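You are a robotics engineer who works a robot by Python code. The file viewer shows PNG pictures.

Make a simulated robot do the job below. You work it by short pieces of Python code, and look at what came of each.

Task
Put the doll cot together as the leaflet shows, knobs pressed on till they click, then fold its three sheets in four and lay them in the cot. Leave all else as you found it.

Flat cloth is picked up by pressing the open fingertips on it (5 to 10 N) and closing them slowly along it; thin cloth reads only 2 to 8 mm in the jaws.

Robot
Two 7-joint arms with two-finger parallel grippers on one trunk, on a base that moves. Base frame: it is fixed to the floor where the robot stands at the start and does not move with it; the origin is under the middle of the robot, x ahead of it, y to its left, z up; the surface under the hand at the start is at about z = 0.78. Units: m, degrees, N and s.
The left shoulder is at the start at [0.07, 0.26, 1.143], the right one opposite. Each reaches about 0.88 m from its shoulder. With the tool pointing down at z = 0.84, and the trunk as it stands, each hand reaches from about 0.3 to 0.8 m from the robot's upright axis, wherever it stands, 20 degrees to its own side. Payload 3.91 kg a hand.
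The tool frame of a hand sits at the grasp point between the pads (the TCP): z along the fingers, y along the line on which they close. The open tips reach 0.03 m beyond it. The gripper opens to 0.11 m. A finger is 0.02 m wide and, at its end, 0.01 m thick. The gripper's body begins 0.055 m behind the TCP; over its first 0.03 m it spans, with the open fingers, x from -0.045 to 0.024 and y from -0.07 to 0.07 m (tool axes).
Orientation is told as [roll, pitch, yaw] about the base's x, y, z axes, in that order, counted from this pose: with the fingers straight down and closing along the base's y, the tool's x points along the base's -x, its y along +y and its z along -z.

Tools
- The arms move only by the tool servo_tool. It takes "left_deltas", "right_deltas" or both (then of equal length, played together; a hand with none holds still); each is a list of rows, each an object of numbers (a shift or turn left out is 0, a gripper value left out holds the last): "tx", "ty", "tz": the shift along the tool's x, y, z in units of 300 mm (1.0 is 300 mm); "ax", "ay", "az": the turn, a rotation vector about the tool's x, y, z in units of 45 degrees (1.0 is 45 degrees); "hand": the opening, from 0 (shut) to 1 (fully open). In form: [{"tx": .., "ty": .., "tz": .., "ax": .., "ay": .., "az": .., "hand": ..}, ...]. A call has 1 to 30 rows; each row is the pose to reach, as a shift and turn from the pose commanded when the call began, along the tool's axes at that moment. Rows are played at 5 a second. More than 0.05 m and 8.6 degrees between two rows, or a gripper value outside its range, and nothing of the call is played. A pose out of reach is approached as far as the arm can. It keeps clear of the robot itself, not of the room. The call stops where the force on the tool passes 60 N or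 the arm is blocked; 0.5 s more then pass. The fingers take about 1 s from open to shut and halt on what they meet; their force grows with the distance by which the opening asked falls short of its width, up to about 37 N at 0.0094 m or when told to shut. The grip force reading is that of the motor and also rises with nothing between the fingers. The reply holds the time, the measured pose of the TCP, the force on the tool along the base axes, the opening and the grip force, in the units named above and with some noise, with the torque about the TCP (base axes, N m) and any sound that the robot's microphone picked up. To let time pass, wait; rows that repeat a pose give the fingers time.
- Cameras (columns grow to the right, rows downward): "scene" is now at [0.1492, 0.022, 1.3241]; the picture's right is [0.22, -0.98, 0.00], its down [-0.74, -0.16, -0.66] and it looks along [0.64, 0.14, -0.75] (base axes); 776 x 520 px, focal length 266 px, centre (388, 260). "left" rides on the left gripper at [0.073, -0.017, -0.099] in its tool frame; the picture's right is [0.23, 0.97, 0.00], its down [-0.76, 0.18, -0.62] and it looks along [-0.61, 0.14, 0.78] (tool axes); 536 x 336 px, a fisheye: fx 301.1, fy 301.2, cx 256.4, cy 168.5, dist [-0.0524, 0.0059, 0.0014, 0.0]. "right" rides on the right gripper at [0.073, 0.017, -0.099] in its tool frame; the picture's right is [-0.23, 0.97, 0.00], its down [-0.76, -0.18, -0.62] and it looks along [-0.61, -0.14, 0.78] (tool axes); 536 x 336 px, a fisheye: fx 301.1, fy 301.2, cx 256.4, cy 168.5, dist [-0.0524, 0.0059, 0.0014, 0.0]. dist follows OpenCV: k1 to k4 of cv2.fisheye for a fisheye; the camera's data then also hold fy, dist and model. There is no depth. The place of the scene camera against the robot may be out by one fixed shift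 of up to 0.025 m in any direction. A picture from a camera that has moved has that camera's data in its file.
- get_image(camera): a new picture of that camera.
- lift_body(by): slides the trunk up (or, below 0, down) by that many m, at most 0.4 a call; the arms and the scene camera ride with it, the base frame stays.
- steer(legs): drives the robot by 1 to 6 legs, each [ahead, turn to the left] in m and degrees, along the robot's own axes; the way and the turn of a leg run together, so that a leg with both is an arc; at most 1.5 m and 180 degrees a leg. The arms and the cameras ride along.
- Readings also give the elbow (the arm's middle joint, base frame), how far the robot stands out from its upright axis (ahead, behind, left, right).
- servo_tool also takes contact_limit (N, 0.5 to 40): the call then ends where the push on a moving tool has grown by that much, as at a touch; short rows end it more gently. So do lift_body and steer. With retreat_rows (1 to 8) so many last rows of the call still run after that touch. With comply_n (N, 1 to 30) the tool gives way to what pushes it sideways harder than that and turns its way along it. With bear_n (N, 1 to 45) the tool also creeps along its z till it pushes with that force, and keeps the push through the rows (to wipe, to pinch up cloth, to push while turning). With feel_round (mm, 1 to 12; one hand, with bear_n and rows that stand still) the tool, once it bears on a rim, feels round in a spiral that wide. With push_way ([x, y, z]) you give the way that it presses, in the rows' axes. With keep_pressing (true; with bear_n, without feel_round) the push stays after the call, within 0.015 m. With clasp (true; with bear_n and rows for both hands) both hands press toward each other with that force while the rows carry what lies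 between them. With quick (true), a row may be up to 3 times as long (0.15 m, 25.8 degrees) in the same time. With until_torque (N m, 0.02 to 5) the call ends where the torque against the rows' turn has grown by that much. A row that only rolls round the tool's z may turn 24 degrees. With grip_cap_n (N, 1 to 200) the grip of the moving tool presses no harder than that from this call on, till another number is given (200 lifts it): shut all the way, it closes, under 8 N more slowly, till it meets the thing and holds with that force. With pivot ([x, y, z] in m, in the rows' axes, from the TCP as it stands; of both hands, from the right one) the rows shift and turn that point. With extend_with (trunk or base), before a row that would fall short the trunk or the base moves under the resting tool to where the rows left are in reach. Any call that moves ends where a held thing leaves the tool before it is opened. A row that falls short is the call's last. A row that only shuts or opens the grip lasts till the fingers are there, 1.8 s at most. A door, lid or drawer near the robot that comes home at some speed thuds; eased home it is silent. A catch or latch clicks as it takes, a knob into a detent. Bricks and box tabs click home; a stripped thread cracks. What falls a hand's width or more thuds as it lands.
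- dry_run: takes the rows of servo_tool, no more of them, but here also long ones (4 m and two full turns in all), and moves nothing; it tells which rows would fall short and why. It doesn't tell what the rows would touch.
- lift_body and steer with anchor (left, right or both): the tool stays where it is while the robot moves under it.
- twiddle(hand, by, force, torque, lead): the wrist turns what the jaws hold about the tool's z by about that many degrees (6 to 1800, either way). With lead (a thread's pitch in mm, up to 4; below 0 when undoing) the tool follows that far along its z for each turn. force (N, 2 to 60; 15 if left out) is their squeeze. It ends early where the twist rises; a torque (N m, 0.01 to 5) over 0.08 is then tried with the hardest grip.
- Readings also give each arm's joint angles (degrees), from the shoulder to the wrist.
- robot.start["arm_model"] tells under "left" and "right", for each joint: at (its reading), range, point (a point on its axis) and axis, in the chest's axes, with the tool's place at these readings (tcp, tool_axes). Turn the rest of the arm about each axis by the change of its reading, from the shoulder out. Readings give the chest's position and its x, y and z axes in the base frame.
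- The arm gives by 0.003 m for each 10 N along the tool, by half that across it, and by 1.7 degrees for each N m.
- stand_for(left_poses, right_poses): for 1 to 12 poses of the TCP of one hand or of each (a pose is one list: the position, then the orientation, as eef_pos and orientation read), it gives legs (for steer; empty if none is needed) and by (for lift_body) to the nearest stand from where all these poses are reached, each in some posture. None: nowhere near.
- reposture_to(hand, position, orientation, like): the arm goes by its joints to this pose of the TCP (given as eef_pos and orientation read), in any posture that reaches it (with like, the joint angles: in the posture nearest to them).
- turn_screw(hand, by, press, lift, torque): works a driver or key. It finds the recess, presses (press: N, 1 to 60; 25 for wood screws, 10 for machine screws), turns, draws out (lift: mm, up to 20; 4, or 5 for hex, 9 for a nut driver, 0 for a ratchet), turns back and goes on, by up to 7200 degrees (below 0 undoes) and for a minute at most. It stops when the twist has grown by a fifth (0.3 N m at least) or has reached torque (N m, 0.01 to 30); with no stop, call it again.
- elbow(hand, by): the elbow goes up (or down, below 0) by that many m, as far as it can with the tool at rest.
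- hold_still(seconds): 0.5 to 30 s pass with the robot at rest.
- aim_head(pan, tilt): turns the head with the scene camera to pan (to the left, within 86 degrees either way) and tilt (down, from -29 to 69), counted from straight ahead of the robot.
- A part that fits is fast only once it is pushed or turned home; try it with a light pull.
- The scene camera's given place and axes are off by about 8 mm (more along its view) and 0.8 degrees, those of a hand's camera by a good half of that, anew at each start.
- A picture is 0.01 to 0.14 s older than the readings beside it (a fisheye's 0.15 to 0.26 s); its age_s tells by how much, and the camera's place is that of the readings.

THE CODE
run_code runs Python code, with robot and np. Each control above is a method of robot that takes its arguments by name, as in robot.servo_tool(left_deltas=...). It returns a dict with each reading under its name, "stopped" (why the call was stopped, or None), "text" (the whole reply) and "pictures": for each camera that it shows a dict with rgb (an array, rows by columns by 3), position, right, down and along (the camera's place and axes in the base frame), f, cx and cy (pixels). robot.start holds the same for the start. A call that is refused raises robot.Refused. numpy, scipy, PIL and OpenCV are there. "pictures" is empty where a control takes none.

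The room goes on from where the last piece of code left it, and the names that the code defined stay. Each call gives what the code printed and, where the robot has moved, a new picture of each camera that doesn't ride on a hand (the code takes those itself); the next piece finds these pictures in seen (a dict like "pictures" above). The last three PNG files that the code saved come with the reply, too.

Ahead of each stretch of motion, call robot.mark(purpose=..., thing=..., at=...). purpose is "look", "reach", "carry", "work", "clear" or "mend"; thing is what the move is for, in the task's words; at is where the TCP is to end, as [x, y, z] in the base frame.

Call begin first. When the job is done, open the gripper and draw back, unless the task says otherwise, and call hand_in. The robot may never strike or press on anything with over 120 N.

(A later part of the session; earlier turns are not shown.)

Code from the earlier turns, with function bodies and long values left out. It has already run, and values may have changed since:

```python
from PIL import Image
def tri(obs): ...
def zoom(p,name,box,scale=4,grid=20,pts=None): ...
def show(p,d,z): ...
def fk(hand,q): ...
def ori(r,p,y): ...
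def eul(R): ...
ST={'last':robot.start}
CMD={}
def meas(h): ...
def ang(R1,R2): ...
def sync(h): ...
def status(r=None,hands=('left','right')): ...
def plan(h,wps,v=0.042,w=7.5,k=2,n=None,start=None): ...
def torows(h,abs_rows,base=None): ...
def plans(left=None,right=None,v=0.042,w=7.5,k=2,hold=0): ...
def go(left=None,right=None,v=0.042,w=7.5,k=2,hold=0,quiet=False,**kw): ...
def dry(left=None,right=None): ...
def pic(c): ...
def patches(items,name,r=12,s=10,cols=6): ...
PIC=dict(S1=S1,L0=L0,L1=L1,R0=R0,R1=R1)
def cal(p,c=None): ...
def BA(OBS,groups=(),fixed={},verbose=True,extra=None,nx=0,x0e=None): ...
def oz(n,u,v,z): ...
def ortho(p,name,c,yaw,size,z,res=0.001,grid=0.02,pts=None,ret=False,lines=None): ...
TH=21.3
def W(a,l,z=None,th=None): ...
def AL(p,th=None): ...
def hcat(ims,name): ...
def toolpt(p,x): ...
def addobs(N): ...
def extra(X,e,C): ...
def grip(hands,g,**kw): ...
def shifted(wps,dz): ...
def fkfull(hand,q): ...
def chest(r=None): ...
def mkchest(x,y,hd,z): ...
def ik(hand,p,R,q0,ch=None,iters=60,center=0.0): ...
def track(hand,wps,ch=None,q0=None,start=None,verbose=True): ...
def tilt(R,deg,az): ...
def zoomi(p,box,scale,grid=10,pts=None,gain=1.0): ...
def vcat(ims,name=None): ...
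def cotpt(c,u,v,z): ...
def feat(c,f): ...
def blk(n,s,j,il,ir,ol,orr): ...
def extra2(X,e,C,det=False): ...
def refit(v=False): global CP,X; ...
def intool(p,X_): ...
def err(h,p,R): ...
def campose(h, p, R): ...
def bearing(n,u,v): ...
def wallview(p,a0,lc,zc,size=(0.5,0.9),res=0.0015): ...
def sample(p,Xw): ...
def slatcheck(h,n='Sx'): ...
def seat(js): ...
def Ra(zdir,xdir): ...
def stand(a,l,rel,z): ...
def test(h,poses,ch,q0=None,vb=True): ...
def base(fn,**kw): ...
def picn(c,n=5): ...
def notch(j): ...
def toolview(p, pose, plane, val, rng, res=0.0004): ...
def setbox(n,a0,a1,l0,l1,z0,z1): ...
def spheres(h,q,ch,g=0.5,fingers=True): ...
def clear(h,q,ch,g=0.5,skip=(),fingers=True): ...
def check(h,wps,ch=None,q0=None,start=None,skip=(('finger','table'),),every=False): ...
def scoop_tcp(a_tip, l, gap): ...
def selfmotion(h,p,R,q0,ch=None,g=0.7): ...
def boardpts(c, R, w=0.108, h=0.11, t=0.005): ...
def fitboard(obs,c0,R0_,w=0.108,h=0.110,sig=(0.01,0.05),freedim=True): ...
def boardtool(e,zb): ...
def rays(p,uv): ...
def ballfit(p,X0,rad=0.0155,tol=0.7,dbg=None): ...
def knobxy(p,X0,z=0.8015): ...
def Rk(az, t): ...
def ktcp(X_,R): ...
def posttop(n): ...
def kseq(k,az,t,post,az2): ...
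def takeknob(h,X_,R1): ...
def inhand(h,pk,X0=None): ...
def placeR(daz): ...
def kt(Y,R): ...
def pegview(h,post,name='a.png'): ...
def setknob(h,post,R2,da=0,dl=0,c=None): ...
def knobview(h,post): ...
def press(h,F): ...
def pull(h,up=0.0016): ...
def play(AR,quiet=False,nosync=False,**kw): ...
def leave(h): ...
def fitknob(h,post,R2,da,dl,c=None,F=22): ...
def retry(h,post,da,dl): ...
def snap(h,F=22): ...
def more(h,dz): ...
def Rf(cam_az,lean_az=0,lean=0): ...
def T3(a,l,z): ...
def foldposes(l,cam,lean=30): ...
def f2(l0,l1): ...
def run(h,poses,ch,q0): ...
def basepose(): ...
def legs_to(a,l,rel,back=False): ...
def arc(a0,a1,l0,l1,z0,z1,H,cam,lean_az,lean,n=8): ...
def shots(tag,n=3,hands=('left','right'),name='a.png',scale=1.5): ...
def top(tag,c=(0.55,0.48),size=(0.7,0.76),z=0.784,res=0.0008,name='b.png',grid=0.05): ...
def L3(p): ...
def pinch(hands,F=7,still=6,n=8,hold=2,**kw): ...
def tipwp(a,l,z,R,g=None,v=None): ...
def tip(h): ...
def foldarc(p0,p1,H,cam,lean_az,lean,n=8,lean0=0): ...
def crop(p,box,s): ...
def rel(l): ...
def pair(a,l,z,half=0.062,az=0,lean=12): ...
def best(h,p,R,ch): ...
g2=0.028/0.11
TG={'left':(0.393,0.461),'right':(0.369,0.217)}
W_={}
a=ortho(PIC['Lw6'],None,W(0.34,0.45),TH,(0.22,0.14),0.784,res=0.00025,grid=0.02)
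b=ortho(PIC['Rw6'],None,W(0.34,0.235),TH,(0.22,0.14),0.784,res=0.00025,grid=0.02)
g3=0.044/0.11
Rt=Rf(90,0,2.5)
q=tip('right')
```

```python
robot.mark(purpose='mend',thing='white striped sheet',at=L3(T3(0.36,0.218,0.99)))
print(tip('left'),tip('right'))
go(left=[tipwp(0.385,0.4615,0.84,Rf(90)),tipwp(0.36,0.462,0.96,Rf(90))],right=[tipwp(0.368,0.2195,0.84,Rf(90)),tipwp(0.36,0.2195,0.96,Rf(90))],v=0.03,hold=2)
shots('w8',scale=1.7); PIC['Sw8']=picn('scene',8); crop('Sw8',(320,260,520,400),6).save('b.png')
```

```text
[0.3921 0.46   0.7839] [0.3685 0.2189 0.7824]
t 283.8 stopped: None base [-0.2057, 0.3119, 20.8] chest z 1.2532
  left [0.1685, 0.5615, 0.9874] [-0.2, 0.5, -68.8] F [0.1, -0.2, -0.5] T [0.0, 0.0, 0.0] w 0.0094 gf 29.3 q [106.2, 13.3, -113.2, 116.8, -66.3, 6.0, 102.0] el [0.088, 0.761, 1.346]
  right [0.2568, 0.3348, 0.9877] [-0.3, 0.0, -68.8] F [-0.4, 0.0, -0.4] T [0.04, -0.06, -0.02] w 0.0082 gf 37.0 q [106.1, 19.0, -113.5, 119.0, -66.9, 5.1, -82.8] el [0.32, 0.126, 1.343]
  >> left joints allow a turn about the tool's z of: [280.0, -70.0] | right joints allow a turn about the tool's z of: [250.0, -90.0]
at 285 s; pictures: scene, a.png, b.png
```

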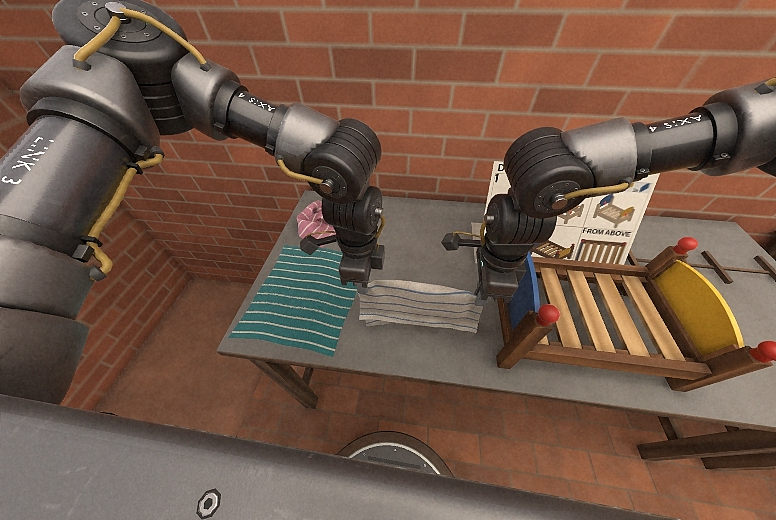

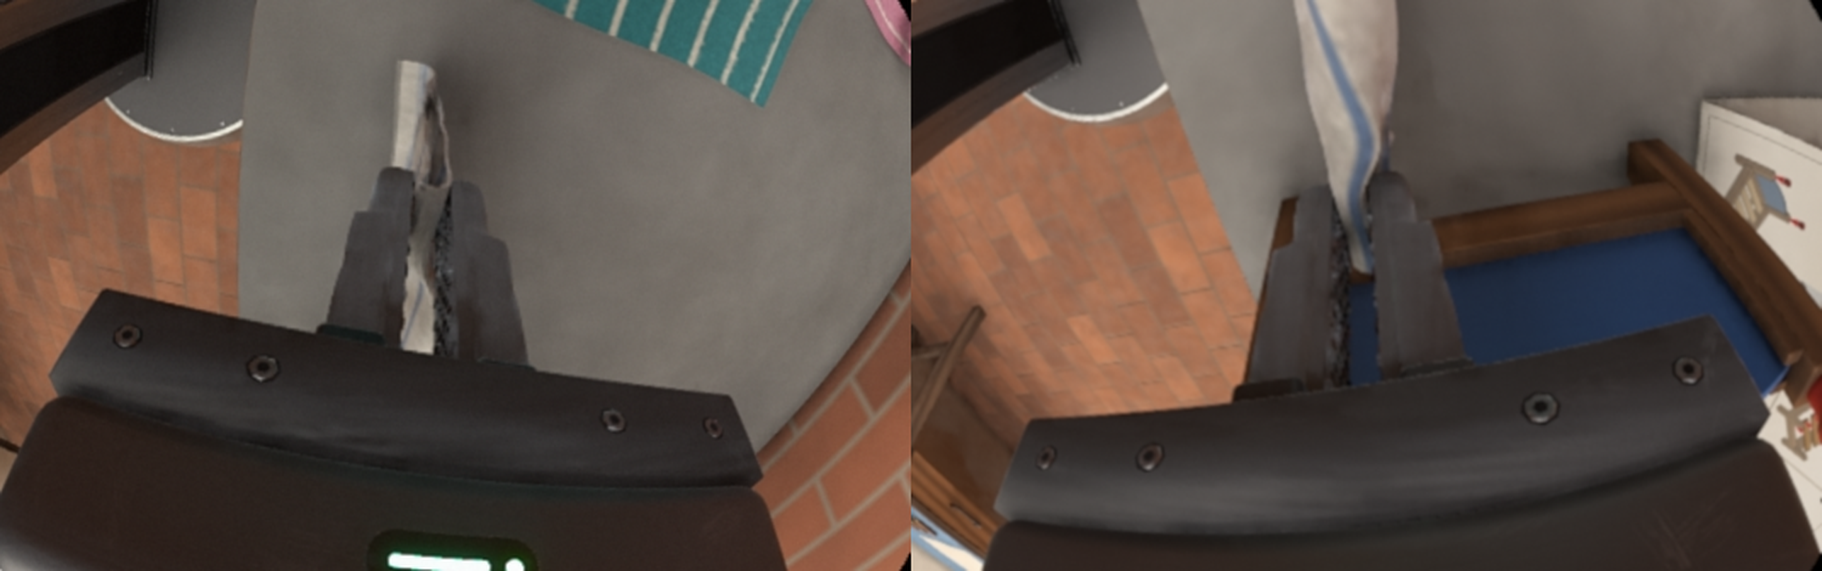

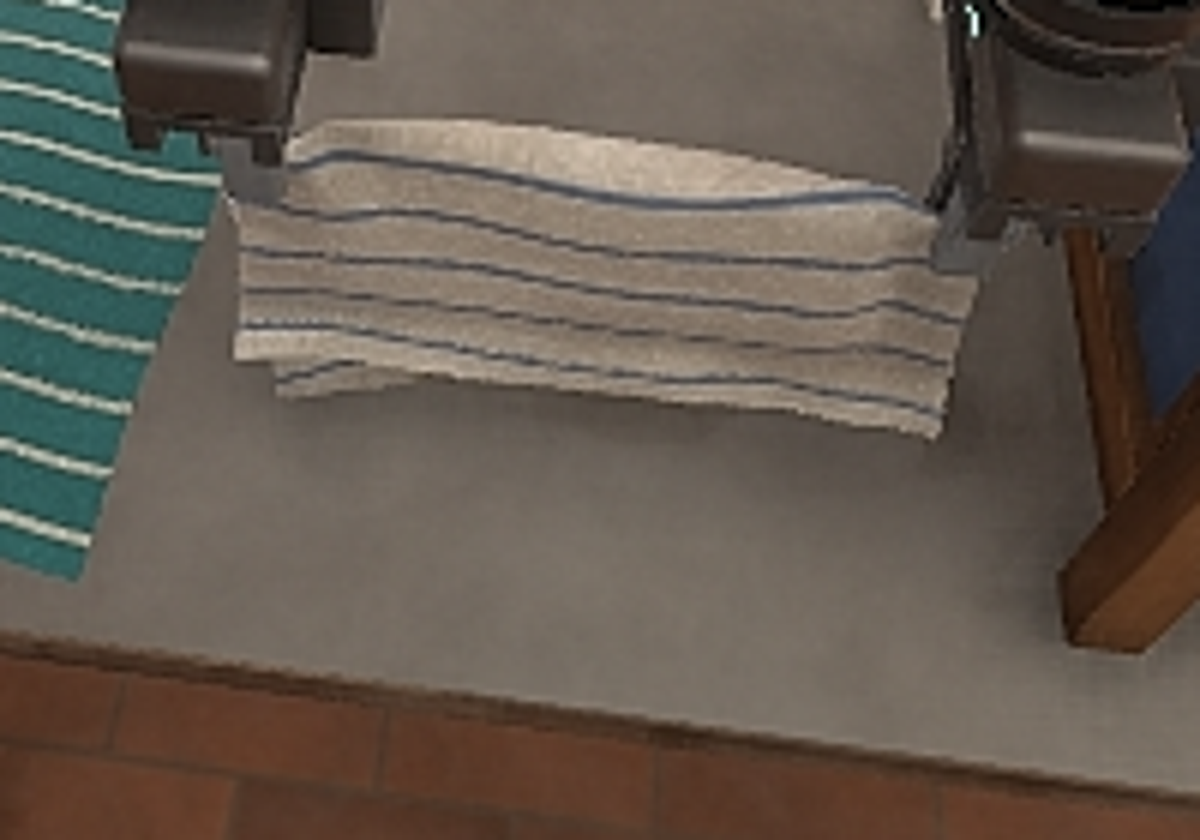

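```python
robot.mark(purpose='mend',thing='white striped sheet',at=L3(T3(0.475,0.222,0.817)))
def lay(l):
    R=Rf(90)
    return [tipwp(0.30,l,0.952,R),tipwp(0.295,l,0.935,R,None,0.012),tipwp(0.33,l,0.905,R,None,0.016),tipwp(0.405,l,0.85,R,None,0.02),tipwp(0.46,l,0.803,R,None,0.02),tipwp(0.472,l,0.788,R,None,0.012)]
go(left=lay(0.465),right=lay(0.222),v=0.025,quiet=True)
shots('w9',scale=1.7)
top('w9',c=(0.42,0.35),size=(0.3,0.4),res=0.0004)
```

```text
at 289 s; pictures: scene, a.png, b.png
```

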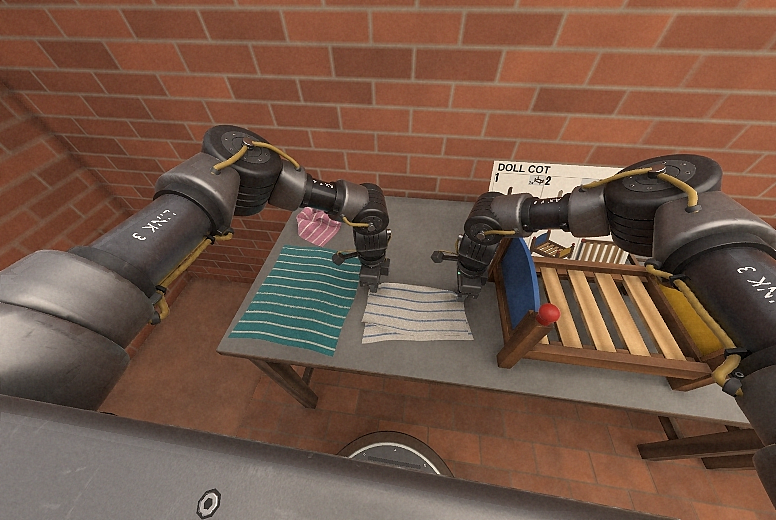

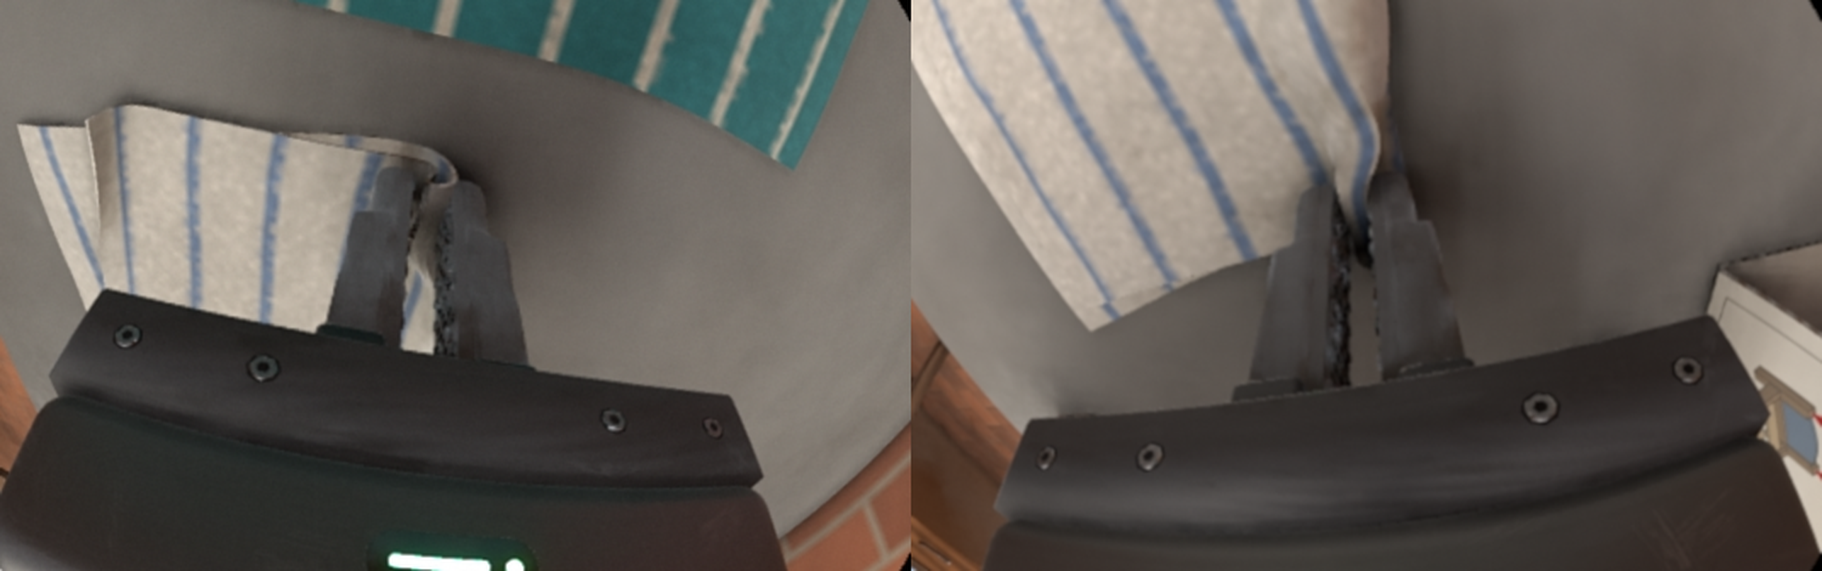

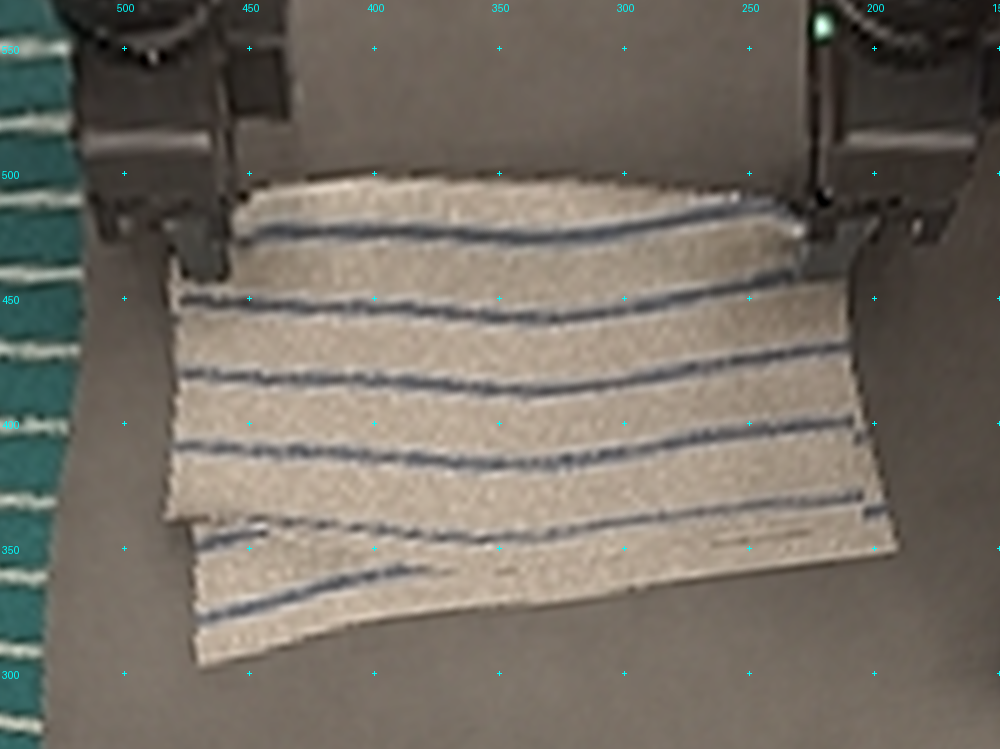

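```python
robot.mark(purpose='clear',thing='white striped sheet',at=L3(T3(0.375,0.465,0.87)))
R=Rf(90);g4=0.032/0.11
go(left=[tipwp(0.472,0.465,0.788,R,g4,0.001),tipwp(0.472,0.465,0.788,R,g4,0.001),tipwp(0.472,0.465,0.835,R,g4,0.02),tipwp(0.375,0.465,0.84,R,g4)],
   right=[tipwp(0.478,0.222,0.788,R,g4,0.003),tipwp(0.492,0.222,0.795,R,g4,0.01),tipwp(0.50,0.225,0.84,R,g4,0.02),tipwp(0.47,0.225,0.88,R,g4)],k=1,quiet=True)
shots('w10',n=6,scale=1.7)
top('w10',c=(0.42,0.35),size=(0.3,0.4),res=0.0004)
```

```text
at 292 s; pictures: scene, a.png, b.png
```

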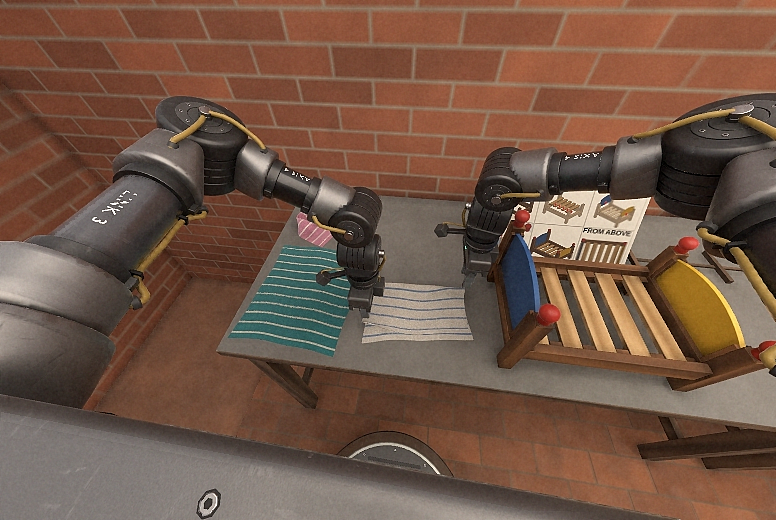

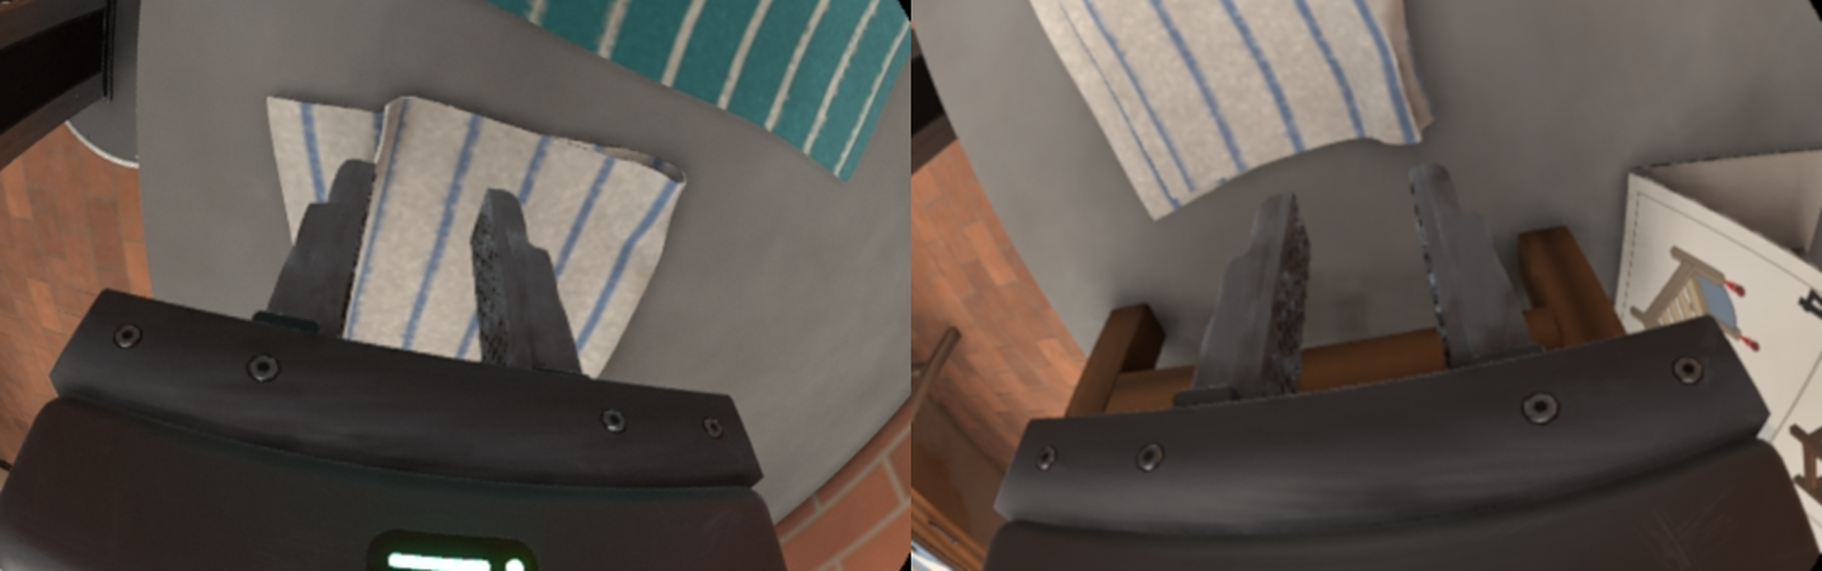

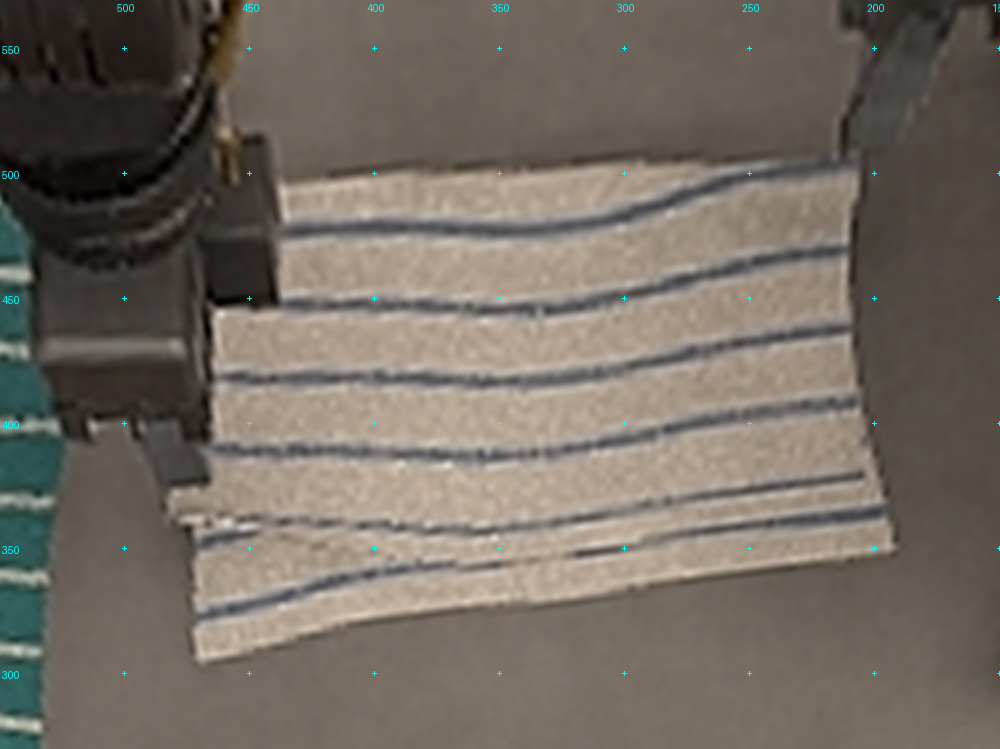

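```python
a=ortho(PIC['Lw10'],None,W(0.39,0.45),TH,(0.22,0.14),0.783,res=0.00025,grid=0.02)
b=crop('Lw10',(140,40,300,216),5)
Image.fromarray(np.hstack([np.array(a)[:879],np.array(b)[:879]])).save('a.png')
crop('Lw9',(0,40,160,200),5).save('b.png')
```

```text
at 292 s; pictures: a.png, b.png
```

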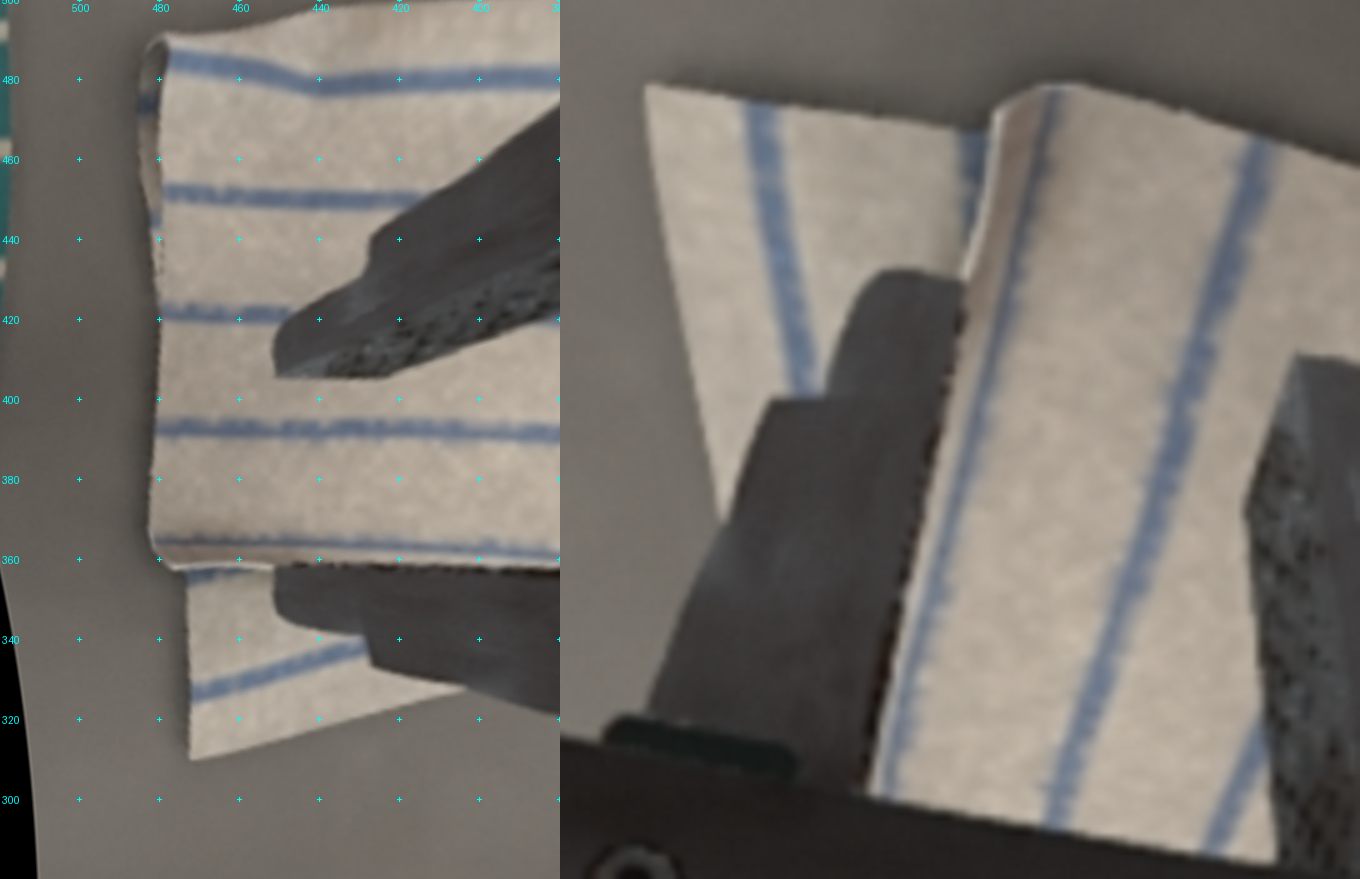

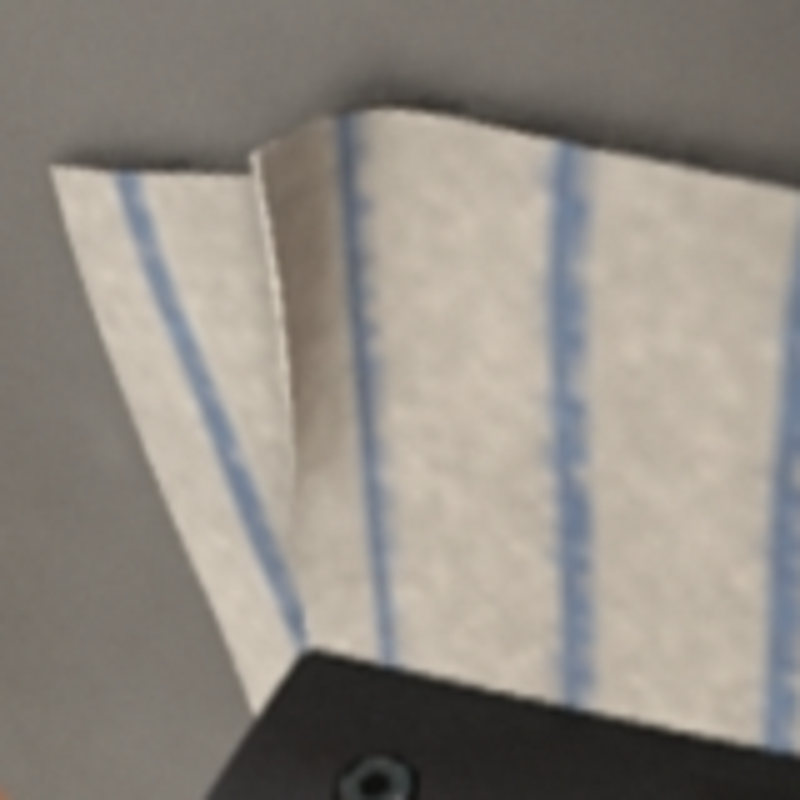

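```python
robot.mark(purpose='mend',thing='white striped sheet',at=L3(T3(0.31,0.46,0.816)))
R=Rf(90);g5=0.024/0.11
go(left=[tipwp(0.360,0.464,0.81,R,g5),tipwp(0.360,0.464,0.786,R,g5,0.012)],k=1,quiet=True)
r=grip(['left'],0.0)
Rl=Rf(90,180,35)
go(left=[tipwp(0.345,0.463,0.792,Rf(90,180,15),0,0.01),tipwp(0.324,0.459,0.7925,Rl,0,0.01)],k=1)
shots('w11',n=4,scale=1.7,hands=('left',))
top('w11',c=(0.42,0.35),size=(0.3,0.4),res=0.0004)
```

```text
t 294.0 stopped: None base [-0.2057, 0.3119, 20.8] chest z 1.2522
  left [0.1673, 0.5644, 0.8133] [-0.2, 0.5, -68.8] F [-0.3, -0.2, 0.9] T [0.03, -0.03, 0.01] w 0.0016 gf 36.8 q [85.8, 10.1, -123.0, 101.9, -58.1, -10.5, 90.6] el [0.106, 0.748, 1.208]
  >> left joints allow a turn about the tool's z of: [270.0, -90.0]
t 295.9 stopped: None base [-0.2057, 0.3119, 20.8] chest z 1.2515
  left [0.1194, 0.5403, 0.8144] [34.8, 0.3, -68.5] F [-0.3, -0.4, -0.4] T [0.05, -0.04, 0.04] w 0.0016 gf 37.0 q [82.1, -16.8, -144.5, 121.6, -83.5, -53.1, 156.4] el [0.142, 0.582, 1.178]
  >> left joints allow a turn about the tool's z of: [320.0, -10.0]
at 296 s; pictures: scene, a.png, b.png
```

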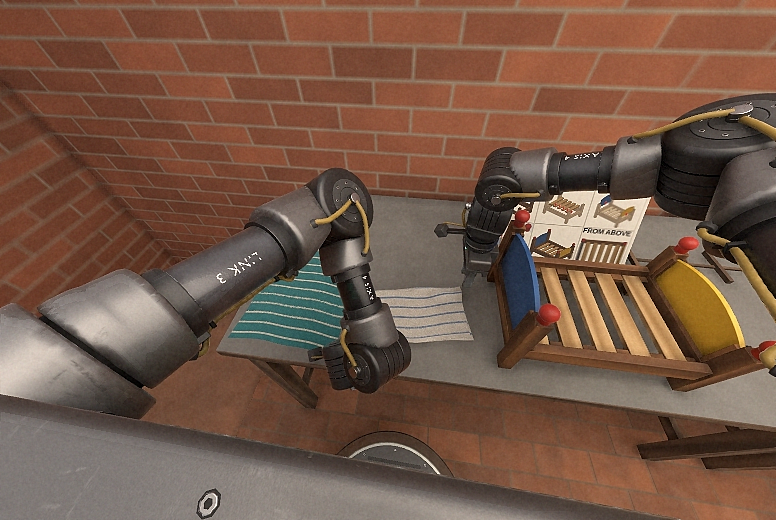

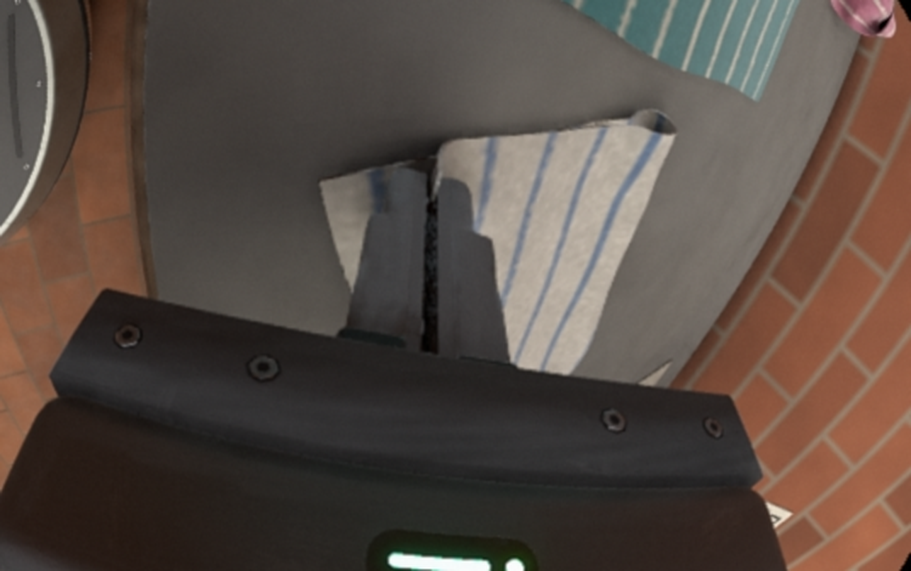

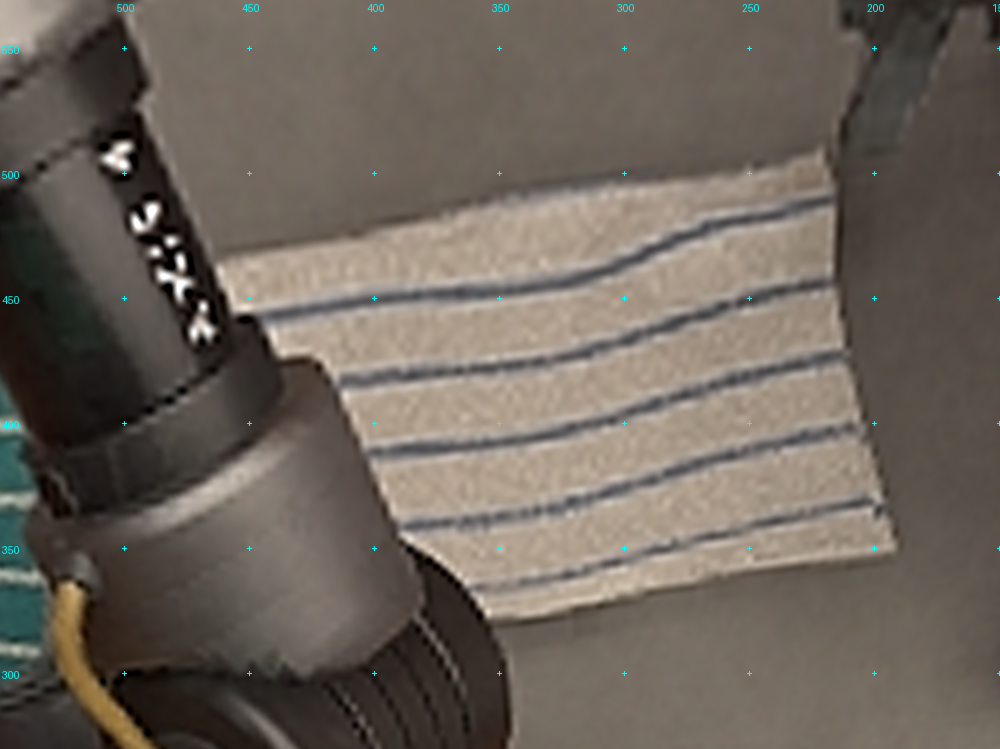

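```python
robot.mark(purpose='clear',thing='white striped sheet',at=L3(T3(0.33,0.46,0.87)))
g6=0.05/0.11
go(left=[tipwp(0.320,0.459,0.7935,Rl,0.15,0.002),tipwp(0.312,0.459,0.797,Rl,0.15,0.006),tipwp(0.312,0.459,0.83,Rf(90,180,22),0.15,0.02)],k=1,quiet=True)
robot.mark(purpose='reach',thing='white striped sheet',at=L3(T3(0.47,0.355,0.812)))
RF=Rf(9,9,5);RN=Rf(9,189,20)
wl=[tipwp(0.36,0.47,0.87,Rf(70),g6),tipwp(0.47,0.46,0.88,RF,g6)]
wr=[tipwp(0.42,0.26,0.885,Rf(60,189,5),g6),tipwp(0.345,0.27,0.87,RN,g6)]
check('left',wl);check('right',wr)
go(left=wl,right=wr)
shots('w12',n=4,scale=1.7)
top('w12',c=(0.42,0.35),size=(0.3,0.4),res=0.0004)
```

```text
left min clearance ((0.112, 'house', 'table'), 0) worst ik 0.0 end (0.179, 'house', 'table') [  96.    8. -120.   81.  -63.   15.   -7.]
right min clearance ((0.049, 'block', 'blue'), 0) worst ik 0.0 end (0.065, 'house', 'NL') [  92.    7. -118.  126.  -72.  -34.   18.]
t 301.4 stopped: None base [-0.2057, 0.3119, 20.8] chest z 1.255
  left [0.2732, 0.6013, 0.906] [-0.7, -5.1, -149.6] F [-0.4, -0.3, 0.3] T [0.04, -0.05, 0.01] w 0.0495 gf 0.1 q [98.6, 5.5, -127.3, 81.3, -55.9, 18.6, -3.2] el [0.118, 0.722, 1.293]
  right [0.2151, 0.3708, 0.8954] [-0.1, 19.6, -149.6] F [-0.4, -0.3, 0.3] T [0.01, -0.06, -0.02] w 0.0495 gf 0.1 q [91.3, 7.3, -118.2, 125.4, -71.6, -33.6, 17.2] el [0.315, 0.205, 1.249]
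  >> left joints allow a turn about the tool's z of: [180.0, -180.0] | right joints allow a turn about the tool's z of: [150.0, -190.0]
at 301 s; pictures: scene, a.png, b.png
```

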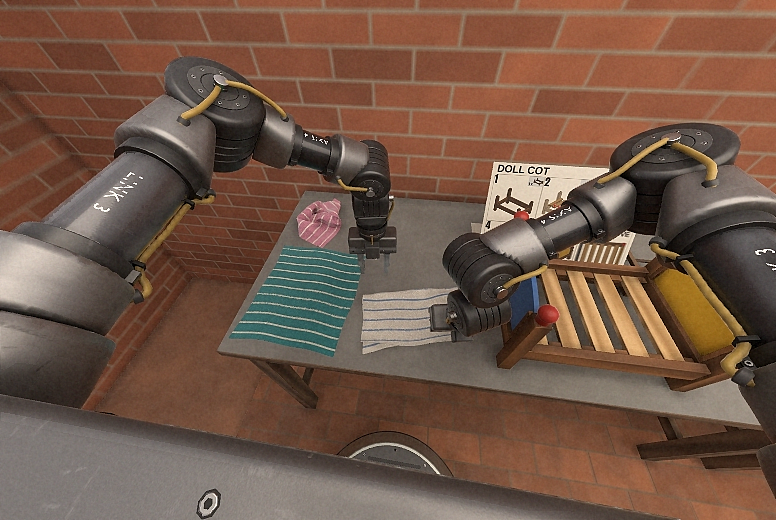

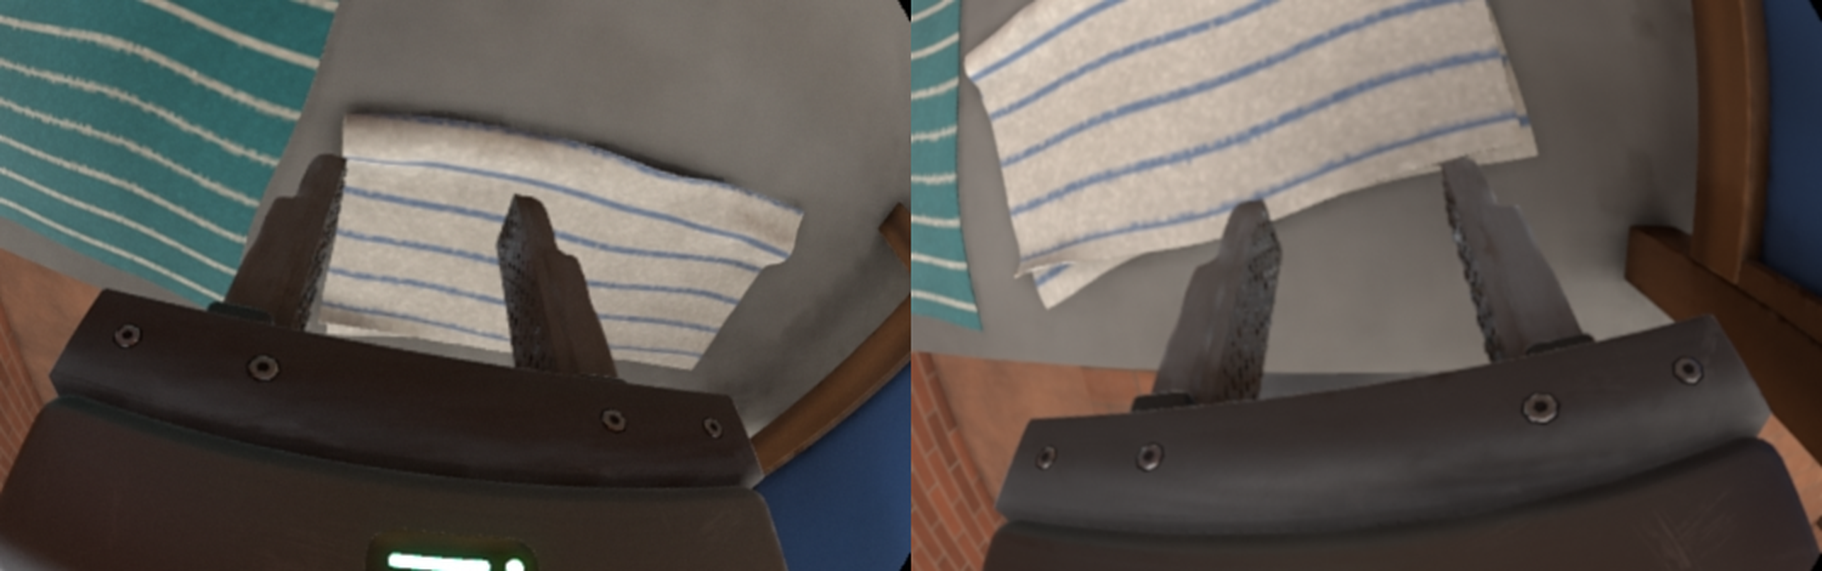

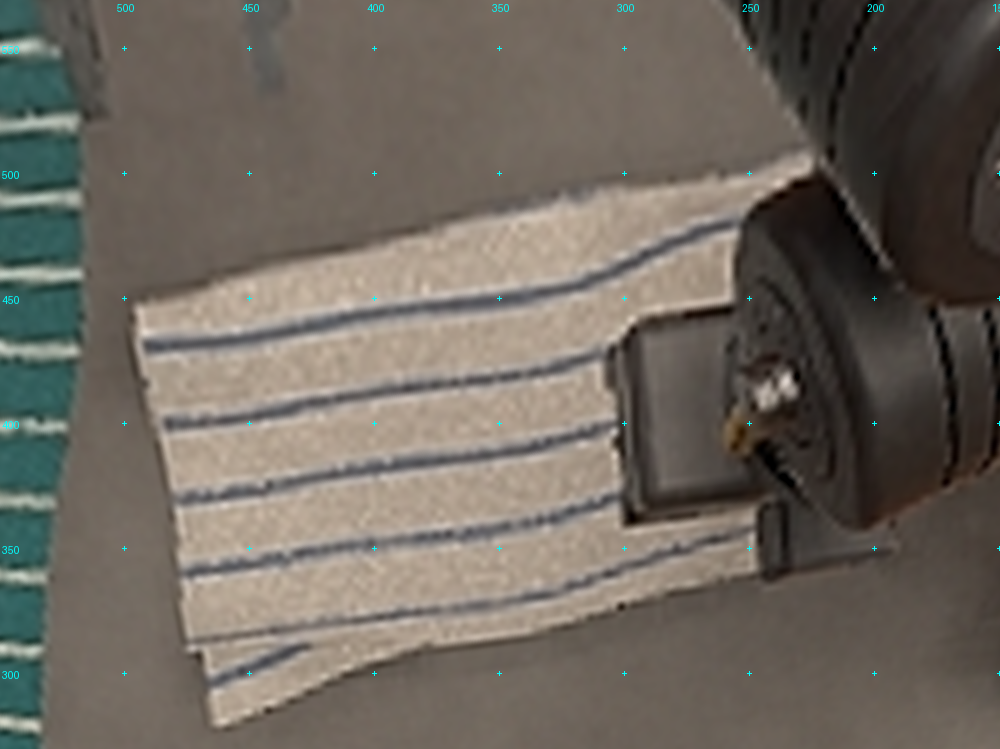

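```python
def interclear(ql,qr,ch,g=0.5):
    A=spheres('left',ql,ch,g);B=spheres('right',qr,ch,g)
    return min((round(float(np.linalg.norm(a[1]-b[1])-a[2]-b[2]),3),a[0],b[0]) for a in A for b in B)
def check2(wl,wr,ch=None,q0=None,start=None,skip=(('finger','table'),),every=False,**kw):
    ch=ch or chest(); q=q0 or {h:ST['last'][h+'_joint angles'] for h in('left','right')}; q=dict(q)
    st=start or {'left':None,'right':None}
    n=max(len(plan('left',wl,start=st['left'],**kw)),len(plan('right',wr,start=st['right'],**kw)))
    P={'left':plan('left',wl,n=n,start=st['left'],**kw),'right':plan('right',wr,n=n,start=st['right'],**kw)};out=[]
    for i in range(n):
        e_={};c_={}
        for h in P:
            p,R,g=P[h][i]; q[h],e,a,el=ik(h,p,R,q[h],ch,iters=18,center=0.04); e_[h]=round(float(e+a*.004),3);c_[h]=clear(h,q[h],ch,g,skip)
        out.append((interclear(q['left'],q['right'],ch),e_,c_))
        if every: print(i,out[-1],q['left'].round(),q['right'].round())
    print(n,'rows; inter',min(o[0] for o in out),'ik',{h:max(o[1][h] for o in out) for h in P},'clear',{h:min(o[2][h] for o in out) for h in P})
    print('  end',q['left'].round(),q['right'].round())
    return q,{h:P[h][-1] for h in P}
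LF,LN=5,18
def duo(a,l,z,az,half=0.065,g=None,v=None,roll=0):
    d=np.array([np.cos(np.radians(az)),np.sin(np.radians(az))])
    Rl=Rf(az,az,LF);Rr=Rf(az,az+180,LN)
    if roll: Rl=tilt(Rl,roll,TH+az+90+180);Rr=tilt(Rr,roll,TH+az+90+180)   # bodies lean to the left of the pair axis
    return tipwp(a+d[0]*half,l+d[1]*half,z+0.001,Rl,g,v),tipwp(a-d[0]*half,l-d[1]*half,z+0.003,Rr,g,v)
def unzip(L): return [x[0] for x in L],[x[1] for x in L]
g7=0.055/0.11
wl,wr=unzip([duo(0.401,0.3457,0.82,10,g=g7),duo(0.401,0.3457,0.7855,10,g=g7,v=0.015)])
q,st=check2(wl,wr); dry(left=wl,right=wr)
wl2,wr2=unzip([duo(0.401,0.3457,0.92,10,g=0),duo(0.39,0.35,1.19,20,g=0)])
q2,st2=check2(wl2,wr2,q0=q,start=st,every=True)
```

```text
8 rows; inter (0.046, 'block', 'cam') ik {'left': 0.0, 'right': 0.0} clear {'left': (0.086, 'house', 'table'), 'right': (0.072, 'house', 'NL')}
  end [  82.   -9. -120.   55.  -62.   14.  -11.] [  80.   -2. -119.  108.  -68.  -36.    9.]
8 rows: every row is in reach
0 ((0.048, 'block', 'cam'), {'left': 0.0, 'right': 0.0}, {'left': (0.097, 'house', 'table'), 'right': (0.088, 'fore', 'NL')}) [  83.   -9. -118.   56.  -64.   13.  -11.] [  81.   -2. -118.  110.  -70.  -35.   11.]
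1 ((0.048, 'block', 'cam'), {'left': 0.0, 'right': 0.0}, {'left': (0.126, 'house', 'table'), 'right': (0.112, 'fore', 'NL')}) [  86.   -7. -116.   60.  -67.   13.   -9.] [  85.   -2. -117.  114.  -72.  -33.   15.]
2 ((0.048, 'block', 'cam'), {'left': 0.0, 'right': 0.0}, {'left': (0.167, 'house', 'table'), 'right': (0.13, 'house', 'NL')}) [  90.   -6. -113.   65.  -69.   14.   -7.] [  91.   -2. -115.  118.  -74.  -28.   20.]
3 ((0.048, 'block', 'cam'), {'left': 0.0, 'right': 0.0}, {'left': (0.17, 'house', 'FL'), 'right': (0.129, 'house', 'NL')}) [  94.   -5. -111.   68.  -72.   16.   -5.] [  97.   -2. -112.  122.  -74.  -23.   23.]
4 ((0.047, 'ring', 'cam'), {'left': 0.0, 'right': 0.0}, {'left': (0.172, 'house', 'FL'), 'right': (0.13, 'house', 'NL')}) [  98.   -4. -110.   72.  -74.   19.   -2.] [ 103.   -2. -110.  126.  -73.  -17.   24.]
5 ((0.047, 'ring', 'cam'), {'left': 0.0, 'right': 0.0}, {'left': (0.181, 'house', 'FL'), 'right': (0.136, 'house', 'NL')}) [ 103.   -3. -109.   74.  -75.   23.    0.] [ 110.   -0. -107.  128.  -72.  -11.   24.]
6 ((0.047, 'ring', 'cam'), {'left': 0.0, 'right': 0.0}, {'left': (0.198, 'house', 'FL'), 'right': (0.151, 'house', 'NL')}) [ 108.   -2. -108.   76.  -76.   27.    3.] [ 116.    1. -104.  130.  -70.   -5.   23.]
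7 ((0.047, 'ring', 'cam'), {'left': 0.0, 'right': 0.0}, {'left': (0.22, 'house', 'FL'), 'right': (0.174, 'house', 'NL')}) [ 113.   -2. -109.   76.  -76.   32.    4.] [ 121.    4. -102.  130.  -69.    1.   20.]
8 ((0.047, 'ring', 'cam'), {'left': 0.0, 'right': 0.0}, {'left': (0.244, 'finger', 'FL'), 'right': (0.194, 'finger', 'NL')}) [ 118.   -2. -109.   76.  -77.   37.    5.] [127.   6. -99. 129. -68.   8.  17.]
9 ((0.047, 'ring', 'cam'), {'left': 0.0, 'right': 0.0}, {'left': (0.262, 'finger', 'FL'), 'right': (0.213, 'finger', 'NL')}) [ 123.   -3. -111.   74.  -77.   43.    5.] [131.   8. -97. 128. -67.  14.  14.]
10 ((0.048, 'block', 'cam'), {'left': 0.0, 'right': 0.0}, {'left': (0.278, 'finger', 'FL'), 'right': (0.23, 'finger', 'NL')}) [ 127.   -4. -114.   73.  -77.   48.    4.] [135.  10. -96. 126. -67.  19.  10.]
11 ((0.046, 'j5', 'cam'), {'left': 0.0, 'right': 0.0}, {'left': (0.285, 'finger', 'FL'), 'right': (0.237, 'finger', 'NL')}) [ 129.   -4. -116.   72.  -75.   51.    4.] [136.  10. -96. 125. -67.  21.   9.]
12 rows; inter (0.046, 'j5', 'cam') ik {'left': 0.0, 'right': 0.0} clear {'left': (0.097, 'house', 'table'), 'right': (0.088, 'fore', 'NL')}
  end [ 129.   -4. -116.   72.  -75.   51.    4.] [136.  10. -96. 125. -67.  21.   9.]
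at 301 s; pictures: scene
```

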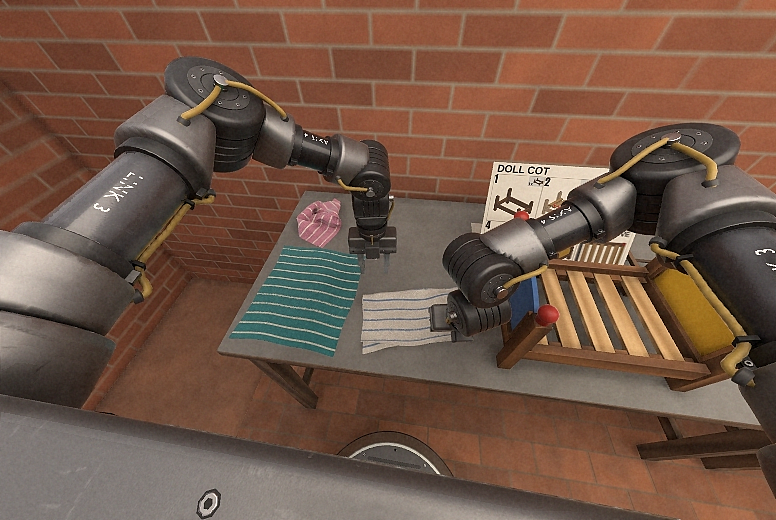

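```python
LN=15
robot.mark(purpose='reach',thing='white striped sheet',at=L3(T3(0.467,0.357,0.812)))
wl,wr=unzip([duo(0.401,0.3457,0.82,10,g=g7),duo(0.401,0.3457,0.7855,10,g=g7,v=0.015)])
go(left=wl,right=wr,v=0.03)
print(tip('left'),tip('right'))
shots('w13',n=3,scale=1.7,name='c.png')
robot.mark(purpose='work',thing='white striped sheet',at=L3(T3(0.467,0.357,0.812)))
r=pinch(['left','right'],F=8,still=2,n=9,hold=1)
print(tip('left'),tip('right'))
shots('w14',n=3,scale=1.7)
top('w14',c=(0.42,0.35),size=(0.3,0.4),res=0.0004)
```

```text
t 303.6 stopped: None base [-0.2057, 0.3119, 20.8] chest z 1.2528
  left [0.3061, 0.5048, 0.8129] [-0.5, -5.2, -148.6] F [-0.5, 0.4, 3.4] T [-0.03, -0.04, 0.01] w 0.0534 gf 0.1 q [83.1, -10.5, -124.6, 55.3, -59.4, 17.4, -8.1] el [0.1421, 0.618, 1.191]
  right [0.186, 0.4292, 0.8155] [-0.1, 15.1, -148.7] F [-0.5, -0.2, 0.2] T [0.01, -0.06, 0.0] w 0.0538 gf 0.1 q [80.7, -1.0, -119.1, 107.2, -66.5, -32.2, 6.8] el [0.288, 0.252, 1.177]
  >> left joints allow a turn about the tool's z of: [180.0, -200.0] | right joints allow a turn about the tool's z of: [170.0, -190.0]
[0.4658 0.3589 0.783 ] [0.3369 0.3337 0.7865]
t 311.4 stopped: None base [-0.2057, 0.3119, 20.8] chest z 1.2528
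  left [0.3059, 0.5048, 0.8137] [-0.5, -4.8, -148.5] F [-1.2, 1.9, 9.4] T [0.1, 0.04, 0.02] w 0.0074 gf 29.9 q [83.1, -10.4, -124.4, 55.3, -59.5, 17.0, -8.1] el [0.1421, 0.618, 1.191]
  right [0.1862, 0.4304, 0.8138] [0.0, 15.0, -148.9] F [0.0, 0.8, 7.0] T [0.02, -0.03, -0.02] w 0.0097 gf 37.2 q [80.4, -0.9, -119.0, 106.5, -66.3, -32.0, 6.2] el [0.287, 0.252, 1.175]
  >> left joints allow a turn about the tool's z of: [180.0, -200.0] | right joints allow a turn about the tool's z of: [170.0, -190.0]
[0.4659 0.359  0.7838] [0.3375 0.3347 0.7848]
at 311 s; pictures: scene, c.png, a.png, b.png
```

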